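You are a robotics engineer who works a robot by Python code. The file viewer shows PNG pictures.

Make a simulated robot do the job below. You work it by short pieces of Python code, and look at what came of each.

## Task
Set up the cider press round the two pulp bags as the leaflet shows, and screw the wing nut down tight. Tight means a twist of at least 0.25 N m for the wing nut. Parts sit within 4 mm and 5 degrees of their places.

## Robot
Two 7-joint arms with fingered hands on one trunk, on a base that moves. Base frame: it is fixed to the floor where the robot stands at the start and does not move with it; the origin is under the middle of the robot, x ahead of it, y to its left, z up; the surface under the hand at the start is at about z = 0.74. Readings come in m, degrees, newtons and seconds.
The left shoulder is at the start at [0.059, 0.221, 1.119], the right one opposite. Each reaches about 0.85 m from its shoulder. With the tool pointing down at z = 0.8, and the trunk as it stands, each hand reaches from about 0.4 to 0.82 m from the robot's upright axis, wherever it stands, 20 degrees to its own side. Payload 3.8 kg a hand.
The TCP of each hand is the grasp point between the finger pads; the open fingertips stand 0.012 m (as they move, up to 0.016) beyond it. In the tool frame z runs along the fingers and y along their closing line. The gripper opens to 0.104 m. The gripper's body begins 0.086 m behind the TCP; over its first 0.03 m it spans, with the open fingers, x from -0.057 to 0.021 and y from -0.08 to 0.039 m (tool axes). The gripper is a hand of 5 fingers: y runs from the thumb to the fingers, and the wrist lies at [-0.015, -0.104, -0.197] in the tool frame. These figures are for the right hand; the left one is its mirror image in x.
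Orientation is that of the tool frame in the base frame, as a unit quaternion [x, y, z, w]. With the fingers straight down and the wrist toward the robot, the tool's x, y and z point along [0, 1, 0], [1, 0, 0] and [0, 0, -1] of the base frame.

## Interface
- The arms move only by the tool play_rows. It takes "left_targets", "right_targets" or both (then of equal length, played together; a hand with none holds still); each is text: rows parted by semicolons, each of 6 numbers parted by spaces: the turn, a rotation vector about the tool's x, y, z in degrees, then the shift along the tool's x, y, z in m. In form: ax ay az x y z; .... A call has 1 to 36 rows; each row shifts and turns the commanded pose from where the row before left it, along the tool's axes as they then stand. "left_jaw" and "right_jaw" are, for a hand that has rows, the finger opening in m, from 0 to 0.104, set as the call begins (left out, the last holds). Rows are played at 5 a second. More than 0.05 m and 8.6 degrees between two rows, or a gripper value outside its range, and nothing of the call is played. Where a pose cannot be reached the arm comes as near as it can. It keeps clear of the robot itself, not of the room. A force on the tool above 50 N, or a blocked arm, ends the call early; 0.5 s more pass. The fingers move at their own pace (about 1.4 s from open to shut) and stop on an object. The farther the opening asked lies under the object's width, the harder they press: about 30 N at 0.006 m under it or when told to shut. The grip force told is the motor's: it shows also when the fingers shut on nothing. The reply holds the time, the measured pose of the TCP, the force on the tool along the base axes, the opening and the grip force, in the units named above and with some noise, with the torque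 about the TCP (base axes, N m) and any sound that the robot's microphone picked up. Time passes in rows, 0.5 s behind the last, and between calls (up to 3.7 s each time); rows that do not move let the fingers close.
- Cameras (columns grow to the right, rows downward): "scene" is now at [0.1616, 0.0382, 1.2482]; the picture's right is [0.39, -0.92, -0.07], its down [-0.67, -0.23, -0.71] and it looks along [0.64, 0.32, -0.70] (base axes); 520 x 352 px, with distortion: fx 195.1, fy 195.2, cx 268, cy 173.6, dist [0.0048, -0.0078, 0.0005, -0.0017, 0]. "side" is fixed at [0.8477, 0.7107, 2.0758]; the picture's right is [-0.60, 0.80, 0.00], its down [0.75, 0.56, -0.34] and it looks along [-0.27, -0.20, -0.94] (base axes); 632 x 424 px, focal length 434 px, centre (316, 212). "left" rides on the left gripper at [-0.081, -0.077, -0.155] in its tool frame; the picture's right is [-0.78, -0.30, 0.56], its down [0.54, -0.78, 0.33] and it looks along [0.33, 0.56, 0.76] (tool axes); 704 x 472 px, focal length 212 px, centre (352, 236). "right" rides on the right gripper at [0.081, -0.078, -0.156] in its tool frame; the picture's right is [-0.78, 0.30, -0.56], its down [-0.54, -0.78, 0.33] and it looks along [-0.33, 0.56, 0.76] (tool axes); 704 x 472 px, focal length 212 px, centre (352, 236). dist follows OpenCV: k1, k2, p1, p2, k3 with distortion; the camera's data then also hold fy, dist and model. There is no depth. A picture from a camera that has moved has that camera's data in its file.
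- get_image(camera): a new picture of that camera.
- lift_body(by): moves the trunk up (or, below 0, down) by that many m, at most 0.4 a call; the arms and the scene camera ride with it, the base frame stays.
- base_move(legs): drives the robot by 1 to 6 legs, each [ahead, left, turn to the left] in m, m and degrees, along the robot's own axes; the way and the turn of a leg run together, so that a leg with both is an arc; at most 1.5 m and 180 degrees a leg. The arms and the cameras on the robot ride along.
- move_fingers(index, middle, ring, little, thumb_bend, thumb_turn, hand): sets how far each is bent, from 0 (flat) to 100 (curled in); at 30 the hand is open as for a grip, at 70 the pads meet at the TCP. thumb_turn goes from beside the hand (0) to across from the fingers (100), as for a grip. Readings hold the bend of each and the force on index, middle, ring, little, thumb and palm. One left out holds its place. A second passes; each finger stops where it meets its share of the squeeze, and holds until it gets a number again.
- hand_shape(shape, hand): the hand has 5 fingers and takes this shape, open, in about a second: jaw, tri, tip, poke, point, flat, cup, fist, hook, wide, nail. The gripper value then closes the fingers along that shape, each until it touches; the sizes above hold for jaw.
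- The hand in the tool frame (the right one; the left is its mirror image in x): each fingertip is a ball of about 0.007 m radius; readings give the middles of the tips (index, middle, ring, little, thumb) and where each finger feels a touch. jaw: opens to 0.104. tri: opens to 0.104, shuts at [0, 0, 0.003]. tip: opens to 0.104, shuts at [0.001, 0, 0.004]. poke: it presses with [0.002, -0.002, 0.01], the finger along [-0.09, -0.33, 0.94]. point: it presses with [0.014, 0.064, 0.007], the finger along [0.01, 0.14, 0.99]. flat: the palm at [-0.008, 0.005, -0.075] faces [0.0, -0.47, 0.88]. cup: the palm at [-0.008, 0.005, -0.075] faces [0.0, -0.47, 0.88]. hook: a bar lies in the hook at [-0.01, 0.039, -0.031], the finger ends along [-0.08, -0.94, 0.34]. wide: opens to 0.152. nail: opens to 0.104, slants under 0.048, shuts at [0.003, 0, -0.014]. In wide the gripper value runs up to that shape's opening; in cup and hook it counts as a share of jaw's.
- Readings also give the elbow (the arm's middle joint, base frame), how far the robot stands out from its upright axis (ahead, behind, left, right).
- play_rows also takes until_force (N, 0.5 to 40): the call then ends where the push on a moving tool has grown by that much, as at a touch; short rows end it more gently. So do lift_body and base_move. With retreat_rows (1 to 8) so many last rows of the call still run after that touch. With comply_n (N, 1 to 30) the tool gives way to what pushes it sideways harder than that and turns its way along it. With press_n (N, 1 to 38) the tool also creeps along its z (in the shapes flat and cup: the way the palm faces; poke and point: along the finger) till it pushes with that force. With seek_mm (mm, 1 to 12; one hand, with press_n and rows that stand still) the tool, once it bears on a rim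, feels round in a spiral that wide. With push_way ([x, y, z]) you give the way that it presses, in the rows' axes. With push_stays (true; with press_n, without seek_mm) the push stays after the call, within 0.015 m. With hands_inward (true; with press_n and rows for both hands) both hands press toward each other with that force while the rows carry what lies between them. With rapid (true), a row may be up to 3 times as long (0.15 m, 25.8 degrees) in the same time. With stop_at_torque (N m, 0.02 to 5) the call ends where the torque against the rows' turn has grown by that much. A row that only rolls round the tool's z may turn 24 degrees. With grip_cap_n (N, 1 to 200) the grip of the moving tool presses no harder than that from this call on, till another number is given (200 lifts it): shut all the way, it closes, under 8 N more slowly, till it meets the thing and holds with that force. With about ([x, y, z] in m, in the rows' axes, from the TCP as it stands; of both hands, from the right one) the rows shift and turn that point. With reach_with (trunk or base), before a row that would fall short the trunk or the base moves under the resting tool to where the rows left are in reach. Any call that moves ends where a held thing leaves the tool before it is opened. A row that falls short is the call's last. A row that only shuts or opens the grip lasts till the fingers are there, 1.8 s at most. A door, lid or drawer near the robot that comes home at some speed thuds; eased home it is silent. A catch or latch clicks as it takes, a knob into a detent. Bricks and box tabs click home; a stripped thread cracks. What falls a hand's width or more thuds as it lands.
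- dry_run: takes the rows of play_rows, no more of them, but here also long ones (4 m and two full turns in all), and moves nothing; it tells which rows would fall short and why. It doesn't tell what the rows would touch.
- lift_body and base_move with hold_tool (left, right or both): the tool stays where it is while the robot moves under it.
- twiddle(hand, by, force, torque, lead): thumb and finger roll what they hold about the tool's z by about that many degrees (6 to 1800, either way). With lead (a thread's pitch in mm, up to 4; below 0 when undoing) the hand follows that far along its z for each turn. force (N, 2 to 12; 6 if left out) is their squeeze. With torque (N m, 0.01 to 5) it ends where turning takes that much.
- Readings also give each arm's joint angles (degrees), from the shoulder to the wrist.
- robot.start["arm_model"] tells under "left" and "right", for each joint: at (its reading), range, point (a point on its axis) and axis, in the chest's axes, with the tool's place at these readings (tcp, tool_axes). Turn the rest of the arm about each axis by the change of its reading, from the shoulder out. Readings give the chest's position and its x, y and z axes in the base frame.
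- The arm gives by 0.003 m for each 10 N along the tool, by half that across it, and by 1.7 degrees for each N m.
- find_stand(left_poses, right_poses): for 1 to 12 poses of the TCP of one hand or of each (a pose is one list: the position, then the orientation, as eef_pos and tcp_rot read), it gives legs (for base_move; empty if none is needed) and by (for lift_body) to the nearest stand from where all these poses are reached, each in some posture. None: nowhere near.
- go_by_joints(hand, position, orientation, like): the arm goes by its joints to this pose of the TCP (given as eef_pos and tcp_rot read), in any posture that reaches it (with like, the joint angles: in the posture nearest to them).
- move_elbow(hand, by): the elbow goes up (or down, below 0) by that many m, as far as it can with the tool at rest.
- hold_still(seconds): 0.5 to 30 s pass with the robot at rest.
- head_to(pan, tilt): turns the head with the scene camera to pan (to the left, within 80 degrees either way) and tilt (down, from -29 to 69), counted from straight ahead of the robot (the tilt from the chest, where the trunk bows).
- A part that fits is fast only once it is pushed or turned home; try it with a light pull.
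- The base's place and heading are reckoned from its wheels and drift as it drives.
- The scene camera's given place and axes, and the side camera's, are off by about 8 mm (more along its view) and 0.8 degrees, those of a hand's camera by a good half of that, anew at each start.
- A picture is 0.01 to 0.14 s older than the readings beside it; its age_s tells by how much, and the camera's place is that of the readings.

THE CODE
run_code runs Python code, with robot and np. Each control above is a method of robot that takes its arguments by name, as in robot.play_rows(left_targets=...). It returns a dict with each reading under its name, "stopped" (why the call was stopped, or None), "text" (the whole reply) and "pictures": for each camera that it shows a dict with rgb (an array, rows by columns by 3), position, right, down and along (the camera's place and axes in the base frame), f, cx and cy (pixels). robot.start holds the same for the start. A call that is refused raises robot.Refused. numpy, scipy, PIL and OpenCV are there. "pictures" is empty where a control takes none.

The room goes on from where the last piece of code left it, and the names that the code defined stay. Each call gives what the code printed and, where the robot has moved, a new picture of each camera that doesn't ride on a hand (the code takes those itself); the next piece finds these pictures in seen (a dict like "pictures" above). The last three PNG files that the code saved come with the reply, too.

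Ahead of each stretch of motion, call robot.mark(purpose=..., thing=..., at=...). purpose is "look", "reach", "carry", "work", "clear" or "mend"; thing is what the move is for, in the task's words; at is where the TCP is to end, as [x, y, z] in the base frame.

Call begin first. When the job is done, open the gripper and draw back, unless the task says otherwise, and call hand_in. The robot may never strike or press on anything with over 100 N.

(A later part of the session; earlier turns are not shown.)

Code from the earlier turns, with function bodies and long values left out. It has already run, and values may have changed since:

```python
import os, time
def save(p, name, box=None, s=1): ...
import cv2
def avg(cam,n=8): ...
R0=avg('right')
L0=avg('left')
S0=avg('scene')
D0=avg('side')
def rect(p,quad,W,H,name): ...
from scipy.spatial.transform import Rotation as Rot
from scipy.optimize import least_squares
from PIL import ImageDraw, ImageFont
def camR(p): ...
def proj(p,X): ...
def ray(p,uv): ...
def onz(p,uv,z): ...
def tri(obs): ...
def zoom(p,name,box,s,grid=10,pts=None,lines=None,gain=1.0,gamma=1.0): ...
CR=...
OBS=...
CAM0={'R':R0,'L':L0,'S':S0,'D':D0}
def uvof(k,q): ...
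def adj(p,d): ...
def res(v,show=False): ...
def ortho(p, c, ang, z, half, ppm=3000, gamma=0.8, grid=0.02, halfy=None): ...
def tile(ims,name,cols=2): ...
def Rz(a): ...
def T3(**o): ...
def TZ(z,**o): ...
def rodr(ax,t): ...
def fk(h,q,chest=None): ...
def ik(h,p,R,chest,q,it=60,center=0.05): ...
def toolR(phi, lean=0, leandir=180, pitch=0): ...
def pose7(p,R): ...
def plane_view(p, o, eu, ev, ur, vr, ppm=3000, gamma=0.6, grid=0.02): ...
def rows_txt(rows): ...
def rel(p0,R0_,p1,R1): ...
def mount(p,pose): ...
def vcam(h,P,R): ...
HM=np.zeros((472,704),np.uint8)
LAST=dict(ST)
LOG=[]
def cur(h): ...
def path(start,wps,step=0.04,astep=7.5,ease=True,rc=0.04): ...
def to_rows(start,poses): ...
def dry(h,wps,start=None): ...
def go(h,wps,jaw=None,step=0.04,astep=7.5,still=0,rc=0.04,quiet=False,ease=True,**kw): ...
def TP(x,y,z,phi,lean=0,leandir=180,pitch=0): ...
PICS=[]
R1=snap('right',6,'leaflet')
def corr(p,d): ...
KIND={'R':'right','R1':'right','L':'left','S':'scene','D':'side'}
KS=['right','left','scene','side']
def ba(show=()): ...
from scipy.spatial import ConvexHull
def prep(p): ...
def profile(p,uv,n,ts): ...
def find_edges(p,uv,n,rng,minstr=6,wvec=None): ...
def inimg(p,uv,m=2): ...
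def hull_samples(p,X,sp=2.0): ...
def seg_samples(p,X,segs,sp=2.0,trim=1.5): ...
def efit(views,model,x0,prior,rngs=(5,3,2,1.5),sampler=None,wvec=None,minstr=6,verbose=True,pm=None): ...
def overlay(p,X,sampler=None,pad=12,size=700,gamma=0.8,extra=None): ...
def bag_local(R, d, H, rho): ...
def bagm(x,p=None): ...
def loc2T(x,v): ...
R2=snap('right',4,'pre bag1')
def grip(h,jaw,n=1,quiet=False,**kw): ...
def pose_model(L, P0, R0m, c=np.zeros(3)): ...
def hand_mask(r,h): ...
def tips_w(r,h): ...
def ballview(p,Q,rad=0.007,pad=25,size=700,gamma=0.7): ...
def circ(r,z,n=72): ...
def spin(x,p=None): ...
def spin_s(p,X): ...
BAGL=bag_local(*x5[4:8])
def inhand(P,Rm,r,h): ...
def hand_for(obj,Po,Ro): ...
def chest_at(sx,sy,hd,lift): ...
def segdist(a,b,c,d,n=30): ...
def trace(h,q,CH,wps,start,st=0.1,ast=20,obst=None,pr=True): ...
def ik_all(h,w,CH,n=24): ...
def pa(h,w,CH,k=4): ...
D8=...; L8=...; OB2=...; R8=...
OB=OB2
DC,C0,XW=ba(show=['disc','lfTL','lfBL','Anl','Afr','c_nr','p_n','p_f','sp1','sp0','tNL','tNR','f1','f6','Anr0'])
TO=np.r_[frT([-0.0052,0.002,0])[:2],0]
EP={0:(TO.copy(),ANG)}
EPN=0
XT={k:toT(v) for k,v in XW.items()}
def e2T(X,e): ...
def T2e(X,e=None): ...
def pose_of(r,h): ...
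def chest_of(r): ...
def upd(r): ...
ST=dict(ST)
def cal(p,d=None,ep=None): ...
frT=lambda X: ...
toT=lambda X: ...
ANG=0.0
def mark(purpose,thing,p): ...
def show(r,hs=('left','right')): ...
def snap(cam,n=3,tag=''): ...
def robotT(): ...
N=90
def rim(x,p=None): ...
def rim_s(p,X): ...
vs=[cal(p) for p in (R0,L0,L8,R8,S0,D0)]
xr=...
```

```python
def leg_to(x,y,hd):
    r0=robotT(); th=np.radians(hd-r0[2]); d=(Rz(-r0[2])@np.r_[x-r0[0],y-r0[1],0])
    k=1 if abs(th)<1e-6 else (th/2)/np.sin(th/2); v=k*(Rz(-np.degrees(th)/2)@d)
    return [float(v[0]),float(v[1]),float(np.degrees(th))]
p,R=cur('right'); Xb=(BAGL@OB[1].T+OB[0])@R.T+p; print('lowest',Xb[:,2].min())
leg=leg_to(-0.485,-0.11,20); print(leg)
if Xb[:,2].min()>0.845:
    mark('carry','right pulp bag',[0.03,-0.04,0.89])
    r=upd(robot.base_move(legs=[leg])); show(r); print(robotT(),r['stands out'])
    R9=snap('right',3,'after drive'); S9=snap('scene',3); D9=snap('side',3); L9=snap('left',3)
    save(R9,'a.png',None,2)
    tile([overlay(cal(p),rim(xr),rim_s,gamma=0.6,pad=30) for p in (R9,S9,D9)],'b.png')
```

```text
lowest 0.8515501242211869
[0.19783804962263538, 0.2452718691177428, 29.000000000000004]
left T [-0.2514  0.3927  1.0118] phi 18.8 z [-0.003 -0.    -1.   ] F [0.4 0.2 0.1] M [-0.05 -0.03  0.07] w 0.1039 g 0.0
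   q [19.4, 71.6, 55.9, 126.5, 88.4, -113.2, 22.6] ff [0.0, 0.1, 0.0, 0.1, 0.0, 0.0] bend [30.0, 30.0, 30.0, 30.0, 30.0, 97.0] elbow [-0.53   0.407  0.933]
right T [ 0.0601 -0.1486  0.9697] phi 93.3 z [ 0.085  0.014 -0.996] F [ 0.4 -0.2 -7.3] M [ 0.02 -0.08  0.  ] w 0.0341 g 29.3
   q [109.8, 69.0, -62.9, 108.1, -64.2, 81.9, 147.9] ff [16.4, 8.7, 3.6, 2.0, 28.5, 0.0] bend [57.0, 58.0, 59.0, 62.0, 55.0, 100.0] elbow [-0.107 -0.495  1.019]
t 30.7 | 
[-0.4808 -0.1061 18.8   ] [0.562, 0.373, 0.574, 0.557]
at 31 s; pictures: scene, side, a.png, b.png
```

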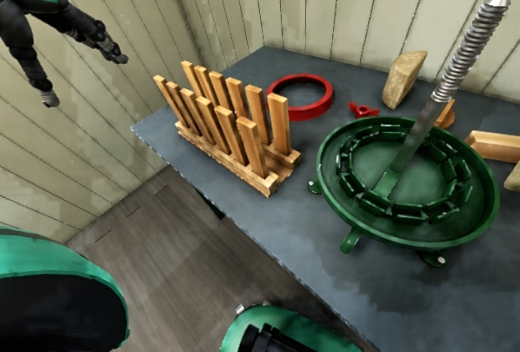

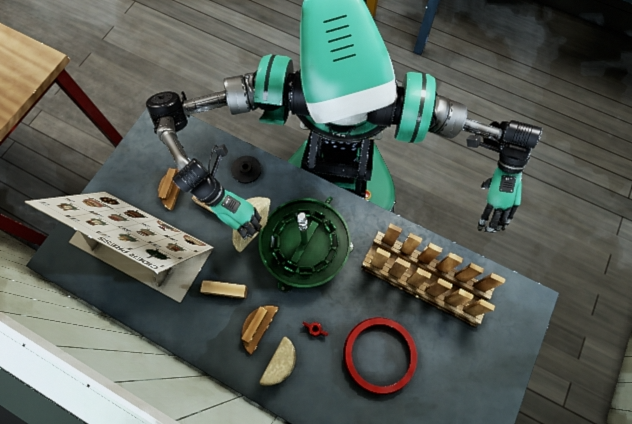

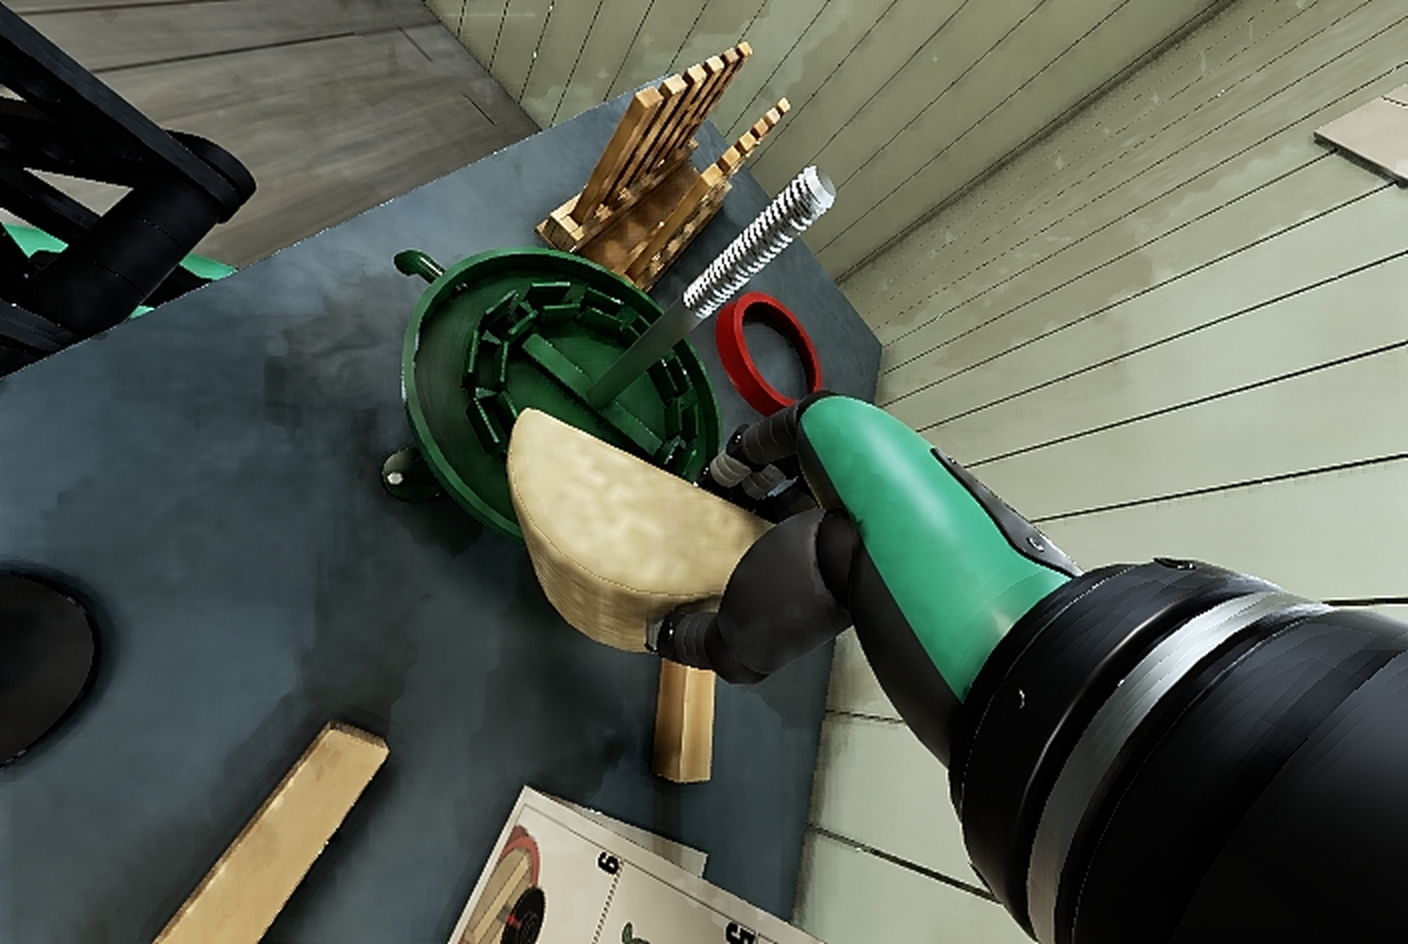

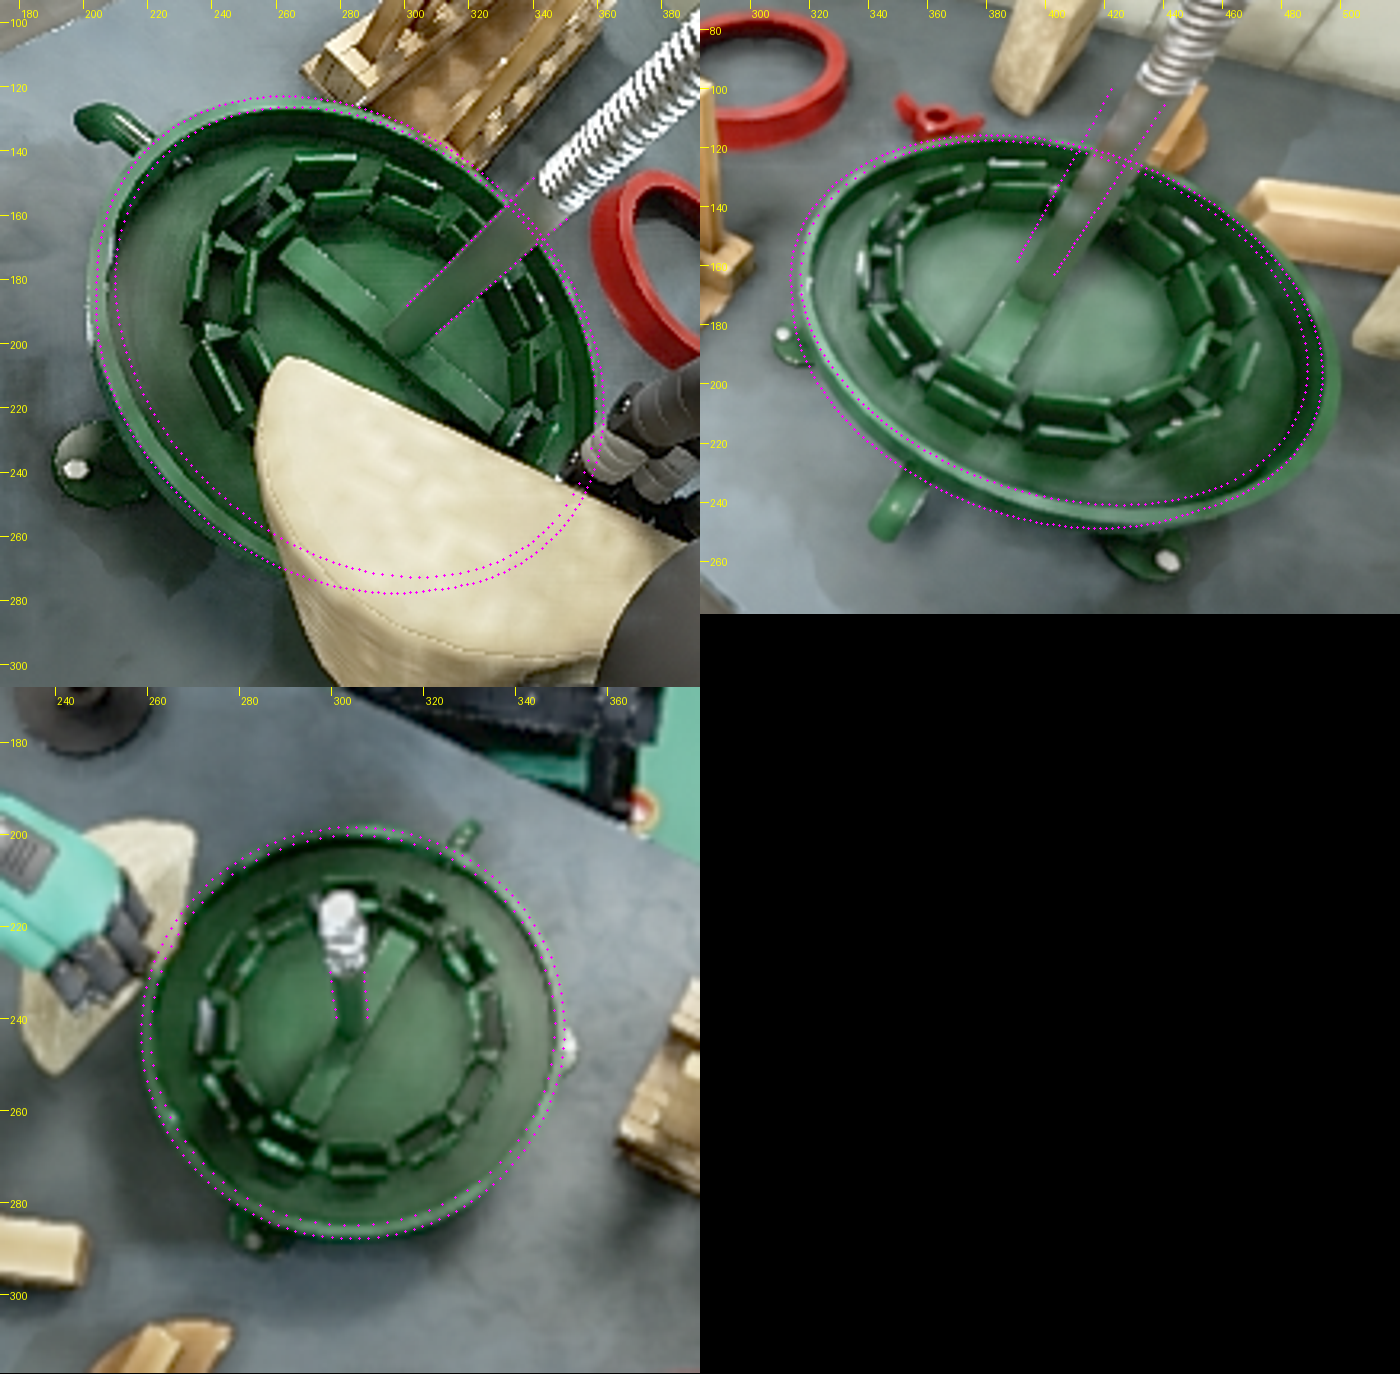

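```python
PAR={};SIG={};PM={}
def addp(n,v,s,pm=None): PAR[n]=np.array(v,float); SIG[n]=np.ones(len(PAR[n]))*np.array(s,float); PM[n]=np.array(v if pm is None else pm,float)
for k in KS:
    sp,sr=(0.004,0.35) if k in('left','right') else (0.007,0.6)
    addp('cam_'+k,DC[k],[sp]*3+[np.radians(sr)]*3,np.zeros(6))
addp('ep0',[0,0,0],[.003,.003,.3]); addp('ep1',[0,0,0],[.01,.01,1.5])
EP00=EP[0]
def ep_of(v):
    a=EP00[1]-v[2]; return EP00[0]-Rz(a)@np.r_[v[:2],0],a
def camP(p,P):
    e=0 if p['cam']=='side' else p['state']['ep']
    q=cal(p,P['cam_'+p['cam']],ep_of(P['ep%d'%e]))
    if 'key' in p and p['key'] in P: q=corr(q,P[p['key']])
    return q
def sync():
    for k in KS: DC[k]=PAR['cam_'+k]
    for n in PAR:
        if n.startswith('ep'): EP[int(n[2:])]=ep_of(PAR[n])
EPN=1; LAST['ep']=1
for p in (R9,S9,D9,L9): p['state']['ep']=1
BOXI=np.array([[a,b,c] for a in(-1,1) for b in(-1,1) for c in(-1,1)],float)
BOXE=[(i,j) for i in range(8) for j in range(i+1,8) if np.abs(BOXI[i]-BOXI[j]).sum()==2]
def box_vis(p,X,inner=True):
    c=X.mean(0); segs=[]
    for i,j in BOXE:
        vis=0
        for ax in range(3):
            if BOXI[i,ax]==BOXI[j,ax]:
                fc=X[BOXI[:,ax]==BOXI[i,ax]].mean(0); vis+=int((p['position']-fc)@(fc-c)>0)
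        if vis==1 or (inner and vis==2): segs.append((i,j))
    return segs
def box_s(p,X): return seg_samples(p,X,box_vis(p,X))
def boxo_s(p,X): return seg_samples(p,X,box_vis(p,X,False))
def boxT(x,y,yaw,lx,ly,z0,z1): return (BOXI*[lx/2,ly/2,(z1-z0)/2])@Rz(yaw).T+[x,y,(z0+z1)/2]
def dense(A,B,n=40): return np.array(A)+np.linspace(0,1,n)[:,None]*(np.array(B)-np.array(A))
def front_ok(p,X): return ((X-p['position'])@p['along'])>0.03
def poly_s(n,sp=4.0):
    def s(p,X):
        ok=front_ok(p,X); segs=[(k,k+1) for k in range(len(X)-1) if (k+1)%n and ok[k] and ok[k+1]]
        return seg_samples(p,X,segs,sp,0)
    return s
addp('rim',xr[2:],[.003]*5); addp('tab',[-0.2397,-0.7505,0.7505,0.7355],[.003]*4)
cA=np.mean([XT[k] for k in('Anl','Afl','Afr','Anr')],0); cB=np.mean([XT[k] for k in('Bnl','Bfl','Bfr','Bnr')],0)
addp('blk',[0.033,0.130,0.045],[.001]*3); addp('A',[cA[0],cA[1],0],[.003,.003,2]); addp('B',[cB[0],cB[1],22],[.003,.003,2])
addp('leaf',np.r_[XT['lfBL'][:3],XT['lfTL'][[0,2]],XT['lfTR'][1],0.8],[.003]*6+[1])
def leafq(P):
    x0,y0,z0,x1,z1,y1,a=P['leaf']; o=np.array([x0,y0,0])
    return (np.array([[x0,y0,z0],[x1,y0,z1],[x1,y1,z1],[x0,y1,z0]])-o)@Rz(a).T+o
def tabq(P):
    x,y0,y1,z=P['tab']; return np.vstack([dense([x,y0,z],[x,y1,z]),dense([x,y1,z],[0.1,y1,z]),dense([x,y0,z],[0.1,y0,z])])
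MOD={'rim':(lambda P:rim(np.r_[0,0,P['rim']]),rim_s),
'tab':(tabq,poly_s(40)),
'A':(lambda P:boxT(*P['A'],P['blk'][0],P['blk'][1],P['tab'][3],P['tab'][3]+P['blk'][2]),box_s),
'B':(lambda P:boxT(*P['B'],P['blk'][0],P['blk'][1],P['tab'][3],P['tab'][3]+P['blk'][2]),box_s),
'leaf':(lambda P:np.vstack([dense(leafq(P)[k],leafq(P)[(k+1)%4],10) for k in range(4)]),poly_s(10,3.0))}
def gfit(items,free,rngs=(4,2.5,1.5),verbose=True,minstr=6):
    """items: list of (picture,[model names])"""
    sl={};k=0
    for n in free: sl[n]=slice(k,k+len(PAR[n])); k+=len(PAR[n])
    def unpack(z):
        P=dict(PAR)
        for n in free: P[n]=PM[n]+z[sl[n]]*SIG[n]
        return P
    z=np.concatenate([(PAR[n]-PM[n])/SIG[n] for n in free])
    for rng in rngs:
        P=unpack(z); M=[]
        for p,ms in items:
            c=camP(p,P); L=[]
            for mn in ms:
                X=MOD[mn][0](P)
                if MOD[mn][1].__name__!='s' and not front_ok(c,X).all(): continue
                i,j,t=MOD[mn][1](c,X)
                if len(i)==0: continue
                uv=proj(c,X[i]*(1-t[:,None])+X[j]*t[:,None]); d=proj(c,X[j])-proj(c,X[i]); d/=np.linalg.norm(d,axis=1)[:,None]+1e-12
                n=np.stack([d[:,1],-d[:,0]],1); ok=inimg(c,uv)
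                if ok.sum()==0: continue
                i,j,t,uv,n=i[ok],j[ok],t[ok],uv[ok],n[ok]
                off,ok,b=find_edges(c,uv,n,rng,minstr,MOD[mn][2] if len(MOD[mn])>2 else None)
                if ok.sum(): L.append((mn,i[ok],j[ok],t[ok,None],(uv+off[:,None]*n)[ok],n[ok]))
            M.append((p,L))
        used=set(l[0] for p,L in M for l in L)
        def rs(P):
            XX={mn:MOD[mn][0](P) for mn in used}; out=[]
            for p,L in M:
                c=camP(p,P); out.append([((proj(c,XX[mn][i]*(1-t)+XX[mn][j]*t)-tg)*n).sum(1) for mn,i,j,t,tg,n in L])
            return out
        def f(z):
            e=np.concatenate([a for o in rs(unpack(z)) for a in o])/0.35; c=max(1.0,rng/2)
            return np.r_[np.sign(e)*np.sqrt(c*c*np.log1p((e/c)**2))*0.4,z]
        s=least_squares(f,z,max_nfev=12); z=s.x
    P=unpack(z)
    for n in free: PAR[n]=P[n]
    sync()
    if verbose:
        sd=np.sqrt(np.diag(np.linalg.inv(s.jac.T@s.jac)))
        for n in free:
            v,sv=PAR[n].copy(),sd[sl[n]]*SIG[n]
            if n.startswith('cam_') or n.startswith('pic'): v[3:]=np.degrees(v[3:]); sv[3:]=np.degrees(sv[3:])
            print(n,v,'sd',sv)
        if verbose>1:
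            for (p,L),o in zip(M,rs(P)): print(' ',p['cam'],p.get('tag',''),[(l[0],len(e),round(float(np.median(np.abs(e))),2)) for l,e in zip(L,o)])
def draw(p,ms,box=None,s=2,gamma=0.8):
    c=camP(p,PAR); H,W=p['rgb'].shape[:2]; box=box or (0,0,W,H); im=zoom(p,None,box,s,20,gamma=gamma); d=ImageDraw.Draw(im)
    for mn in ms:
        X=MOD[mn][0](PAR)
        if MOD[mn][1].__name__!='s' and not front_ok(c,X).all(): continue
        i,j,t=MOD[mn][1](c,X)
        if len(i)==0: continue
        uv=proj(c,X[i]*(1-t[:,None])+X[j]*t[:,None]); uv=uv[inimg(c,uv)]
        for q in (uv-box[:2])*s: d.ellipse([q[0]-1,q[1]-1,q[0]+1,q[1]+1],fill=(255,0,255))
    return im
def add_mask(p,X,grow=3):
    c=cal(p); uv=proj(c,X); h=uv[ConvexHull(uv).vertices].astype(np.int32)
    m=np.zeros(p['rgb'].shape[:2],np.uint8); cv2.fillPoly(m,[h],1); m=cv2.dilate(m,np.ones((2*grow+1,)*2,np.uint8))
    p['mask']=m if p.get('mask') is None else (p['mask']|m)
sync()
def held_pts(L,obj,h,st=None):
    p,R=pose_of(st or LAST,h); return (L@obj[1].T+obj[0])@R.T+p
for p in (R8,R9): add_mask(p,held_pts(BAGL,OB,'right',p['state']))
ALL=['rim','tab','A','B','leaf']
IT0=[(R0,ALL),(L0,ALL),(S0,ALL),(D0,ALL),(R1,['leaf','A']),(R2,['leaf','tab']),(R8,ALL),(L8,ALL)]
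t0=time.time()
gfit(IT0,['rim','tab','blk','A','B','leaf','ep0']+['cam_'+k for k in KS],rngs=(2.5,1.5),verbose=2)
gfit([(R9,ALL),(S9,['rim','tab','B']),(L9,['tab'])],['ep1'],rngs=(8,5,3,2),verbose=2)
print(time.time()-t0)
draw(R9,ALL).save('a.png'); draw(S9,ALL,s=2.6).save('b.png'); draw(L9,ALL).save('c.png')
```

```text
rim [0.1372 0.8225 0.1351 0.7983 0.1311] sd [0.0002 0.0009 0.0003 0.001  0.0001]
tab [-0.24   -0.7518  0.7521  0.735 ] sd [0.0003 0.0005 0.0013 0.0009]
blk [0.0339 0.1299 0.0424] sd [0.0003 0.0004 0.0003]
A [ 0.0161 -0.3297 -0.2447] sd [0.0003 0.0003 0.232 ]
B [ 0.2326 -0.1517 21.0364] sd [0.0004 0.0004 0.4109]
leaf [ 0.1342 -0.2593  0.7392  0.2858  1.0004 -0.6819  1.08  ] sd [0.0004 0.0003 0.001  0.0004 0.0008 0.0005 0.0542]
ep0 [-0.0008 -0.0013  0.0611] sd [0.0003 0.0004 0.0377]
cam_right [ 0.0006  0.0012  0.0011  0.263   0.026  -0.1159] sd [0.0005 0.0005 0.0005 0.0337 0.0334 0.0362]
cam_left [ 0.0006  0.0067 -0.0085 -0.1474 -0.2439  0.2148] sd [0.0007 0.0007 0.0006 0.056  0.0546 0.0333]
cam_scene [-0.0003 -0.0031 -0.0018 -0.4946 -0.5331  0.0138] sd [0.0012 0.0015 0.0007 0.1066 0.0778 0.0431]
cam_side [ 0.0034 -0.0014  0.0022 -0.1175 -0.4368 -0.1511] sd [0.0024 0.0029 0.0015 0.1205 0.0951 0.0514]
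  right  [('rim', 510, 0.12), ('tab', 82, 0.15), ('A', 78, 0.16), ('B', 85, 0.11), ('leaf', 110, 0.08)]
  left  [('rim', 236, 0.2), ('tab', 150, 0.17), ('A', 107, 0.14), ('B', 68, 0.14), ('leaf', 123, 0.13)]
  scene  [('rim', 205, 0.49), ('tab', 159, 0.11), ('A', 56, 0.33), ('B', 46, 0.21), ('leaf', 122, 0.11)]
  side  [('rim', 243, 0.37), ('tab', 164, 0.19), ('A', 63, 0.18), ('B', 73, 0.42), ('leaf', 119, 0.27)]
  right leaflet [('leaf', 277, 0.1), ('A', 22, 0.32)]
  right pre bag1 [('leaf', 163, 0.06), ('tab', 57, 0.2)]
  right bag1 lowered [('rim', 254, 0.25), ('tab', 114, 0.15), ('A', 75, 0.25), ('B', 55, 0.29), ('leaf', 83, 0.22)]
  left  [('rim', 215, 0.19), ('tab', 123, 0.12), ('A', 128, 0.23), ('B', 79, 0.3), ('leaf', 106, 0.13)]
ep1 [-0.0008  0.0039  0.4999] sd [0.0001 0.0001 0.0158]
  right after drive [('rim', 347, 0.6), ('tab', 118, 0.43), ('A', 250, 0.16), ('B', 84, 0.19), ('leaf', 82, 0.41)]
  scene  [('rim', 487, 0.84), ('tab', 168, 1.0), ('B', 77, 0.84)]
  left  [('tab', 81, 0.25)]
16.773549795150757
at 31 s; pictures: a.png, b.png, c.png
```

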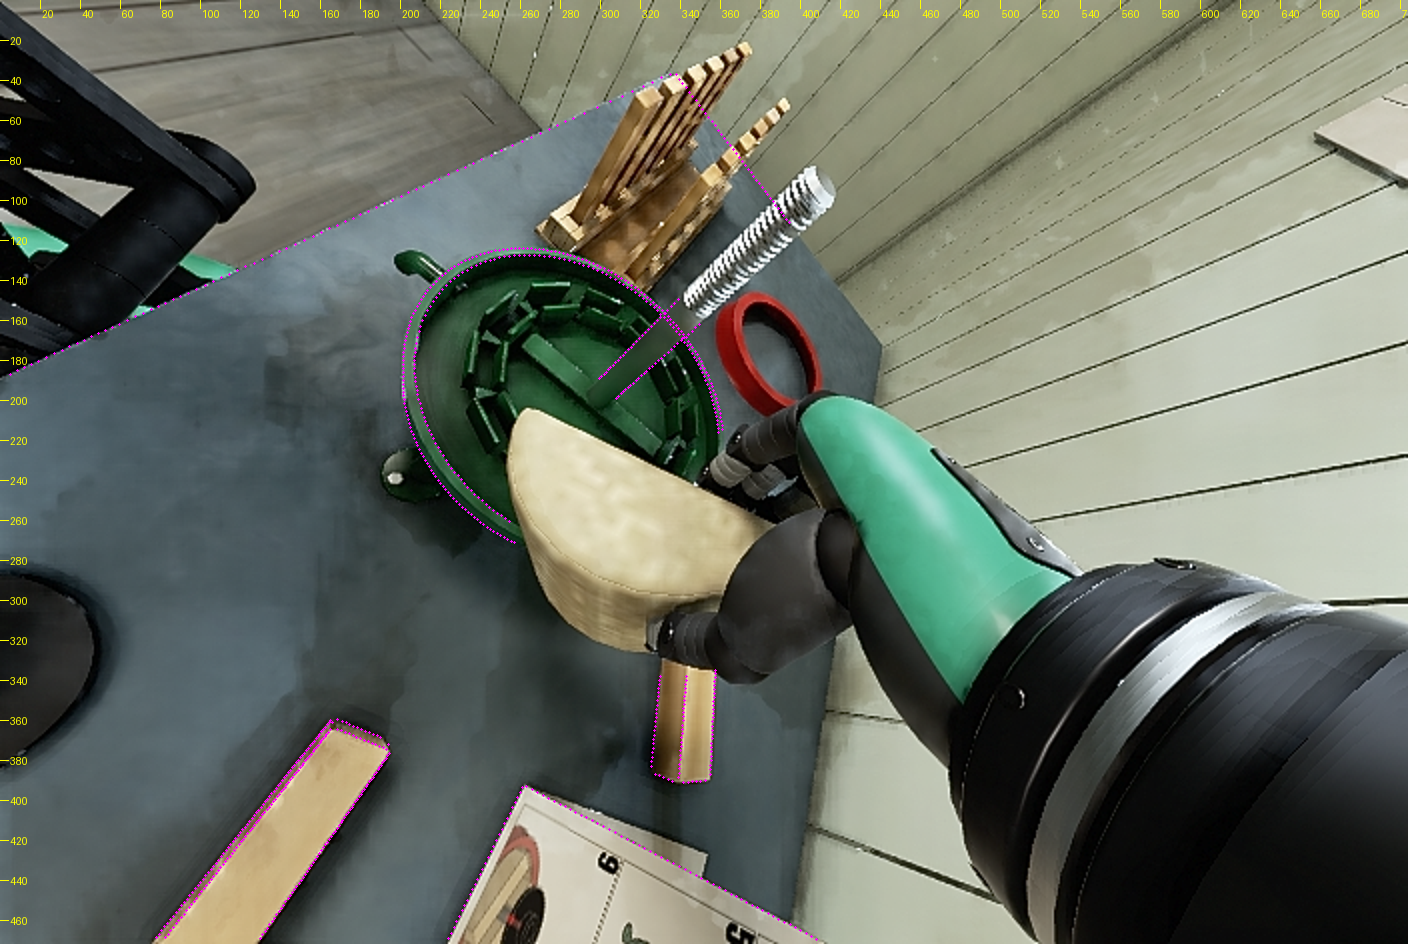

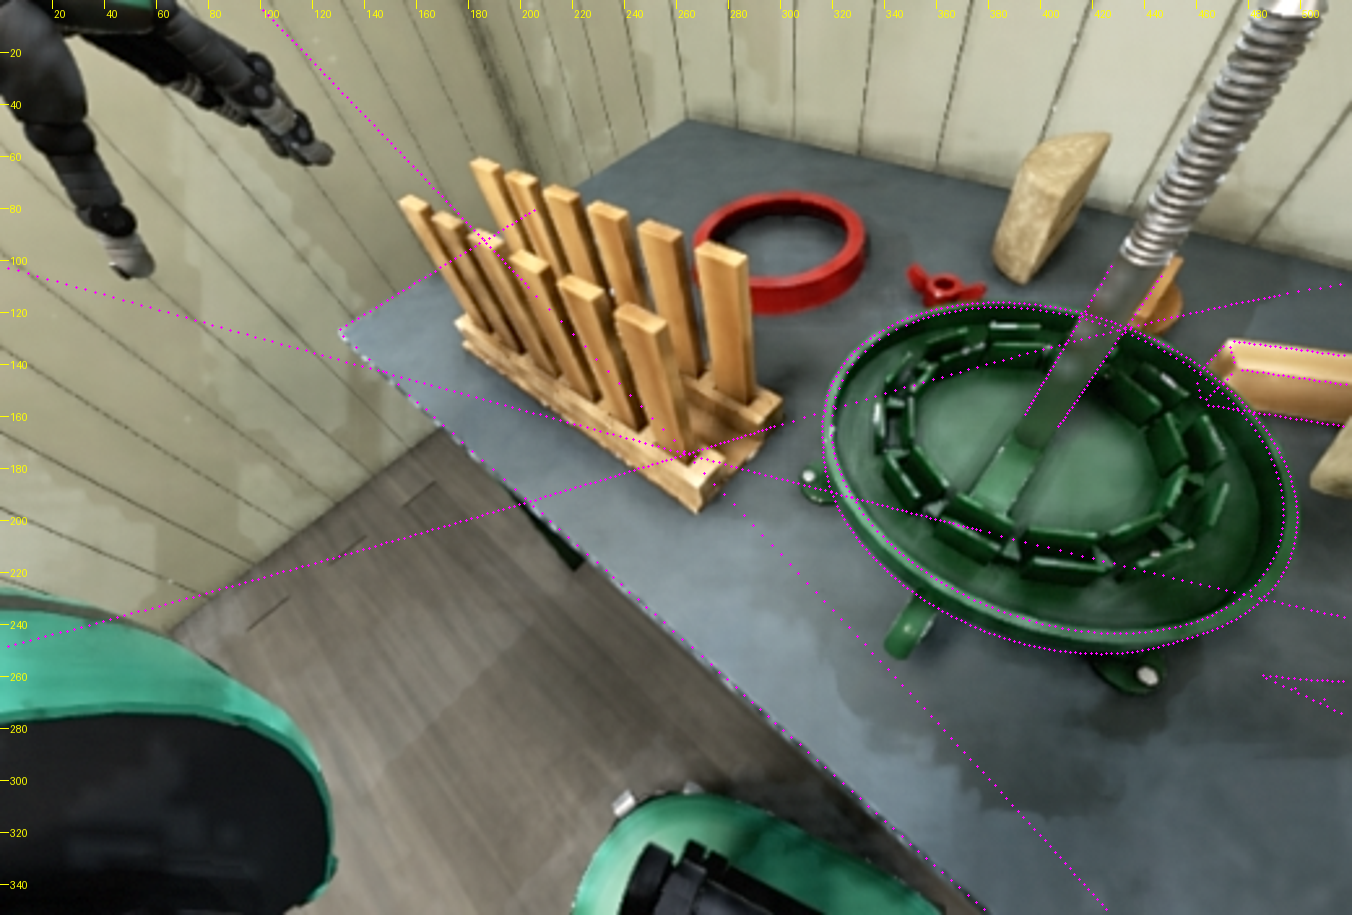

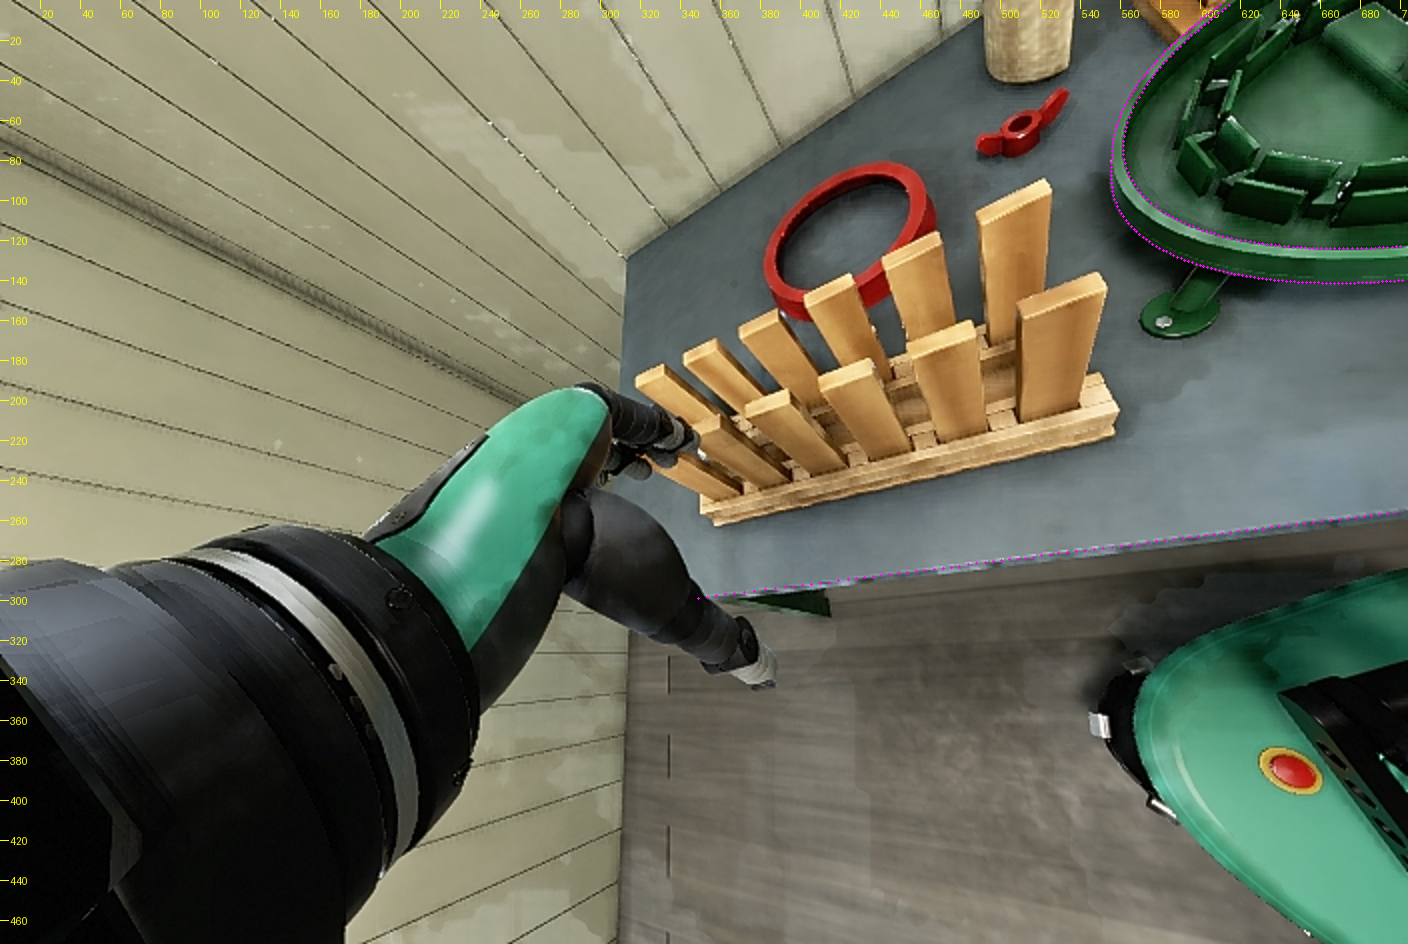

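```python
def proj(p,X):
    X=np.asarray(X,float); M=p.get('_M')
    M=np.array([p['right'],p['down'],p['along']],float) if p.get('_ortho') else camR(p)
    c=(X-p['position'])@M.T
    x=c[...,0]/c[...,2]; y=c[...,1]/c[...,2]
    if 'dist' in p:
        k1,k2,p1,p2,k3=p['dist']; r2=x*x+y*y; w=(r2<3.5); r2=np.minimum(r2,3.5); k=1+k1*r2+k2*r2*r2+k3*r2**3
        x,y=x*k+w*(2*p1*x*y+p2*(r2+2*x*x)), y*k+w*(p1*(r2+2*y*y)+2*p2*x*y)
    return np.stack([p['f']*x+p['cx'],p.get('fy',p['f'])*y+p['cy']],-1)
IT1=[(R9,ALL),(S9,['rim','tab','B']),(L9,['tab','rim'])]
gfit(IT0+IT1,['rim','tab','blk','A','B','leaf','ep0','ep1']+['cam_'+k for k in KS],rngs=(3,2,1.5),verbose=2)
zoom(L9,'a.png',(574,0,704,130),10,10,gamma=0.6); zoom(R9,'b.png',(220,130,360,250),10,10,gamma=0.55); zoom(S9,'c.png',(330,110,480,235),9,10,gamma=0.6)
```

```text
rim [0.1373 0.8227 0.1351 0.7984 0.1312] sd [0.0001 0.0008 0.0002 0.0009 0.0001]
tab [-0.2398 -0.751   0.7514  0.7348] sd [0.0002 0.0005 0.0011 0.0008]
blk [0.0339 0.1297 0.0424] sd [0.0001 0.0003 0.0003]
A [ 0.0163 -0.3298 -0.0183] sd [0.0002 0.0003 0.1168]
B [ 0.2328 -0.1518 21.102 ] sd [0.0003 0.0003 0.3102]
leaf [ 0.1343 -0.2593  0.7395  0.2856  1.0003 -0.6811  1.0101] sd [0.0003 0.0002 0.0009 0.0004 0.0007 0.0004 0.0506]
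ep0 [-0.0007 -0.0008  0.0865] sd [0.0003 0.0004 0.0345]
ep1 [-0.0006  0.0039  0.4541] sd [0.0002 0.0002 0.0432]
cam_right [ 0.0006  0.0017  0.0016  0.2797  0.0094 -0.0756] sd [0.0004 0.0004 0.0005 0.0274 0.0268 0.0312]
cam_left [ 0.0008  0.0065 -0.0088 -0.1266 -0.2334  0.2409] sd [0.0006 0.0006 0.0005 0.0418 0.0437 0.0314]
cam_scene [-0.0008 -0.0001 -0.0005 -0.2694 -0.462   0.0143] sd [0.0004 0.0007 0.0005 0.0411 0.0403 0.0377]
cam_side [ 0.0027 -0.0021  0.0034 -0.1429 -0.4261 -0.1237] sd [0.0022 0.0027 0.0012 0.1123 0.0901 0.0486]
  right  [('rim', 508, 0.11), ('tab', 82, 0.15), ('A', 78, 0.13), ('B', 85, 0.11), ('leaf', 110, 0.13)]
  left  [('rim', 235, 0.22), ('tab', 149, 0.26), ('A', 107, 0.12), ('B', 68, 0.14), ('leaf', 123, 0.11)]
  scene  [('rim', 206, 0.47), ('tab', 160, 0.23), ('A', 56, 0.32), ('B', 46, 0.24), ('leaf', 122, 0.13)]
  side  [('rim', 242, 0.37), ('tab', 165, 0.18), ('A', 63, 0.22), ('B', 73, 0.4), ('leaf', 119, 0.31)]
  right leaflet [('leaf', 277, 0.14), ('A', 23, 0.26)]
  right pre bag1 [('leaf', 163, 0.08), ('tab', 57, 0.29)]
  right bag1 lowered [('rim', 256, 0.3), ('tab', 114, 0.17), ('A', 75, 0.23), ('B', 55, 0.27), ('leaf', 83, 0.07)]
  left  [('rim', 216, 0.16), ('tab', 125, 0.14), ('A', 128, 0.21), ('B', 79, 0.31), ('leaf', 106, 0.18)]
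  right after drive [('rim', 347, 0.17), ('tab', 118, 0.31), ('A', 249, 0.08), ('B', 84, 0.14), ('leaf', 82, 0.3)]
  scene  [('rim', 485, 0.14), ('tab', 104, 0.44), ('B', 78, 0.23)]
  left  [('tab', 82, 0.31), ('rim', 250, 0.12)]
at 31 s; pictures: a.png, b.png, c.png
```

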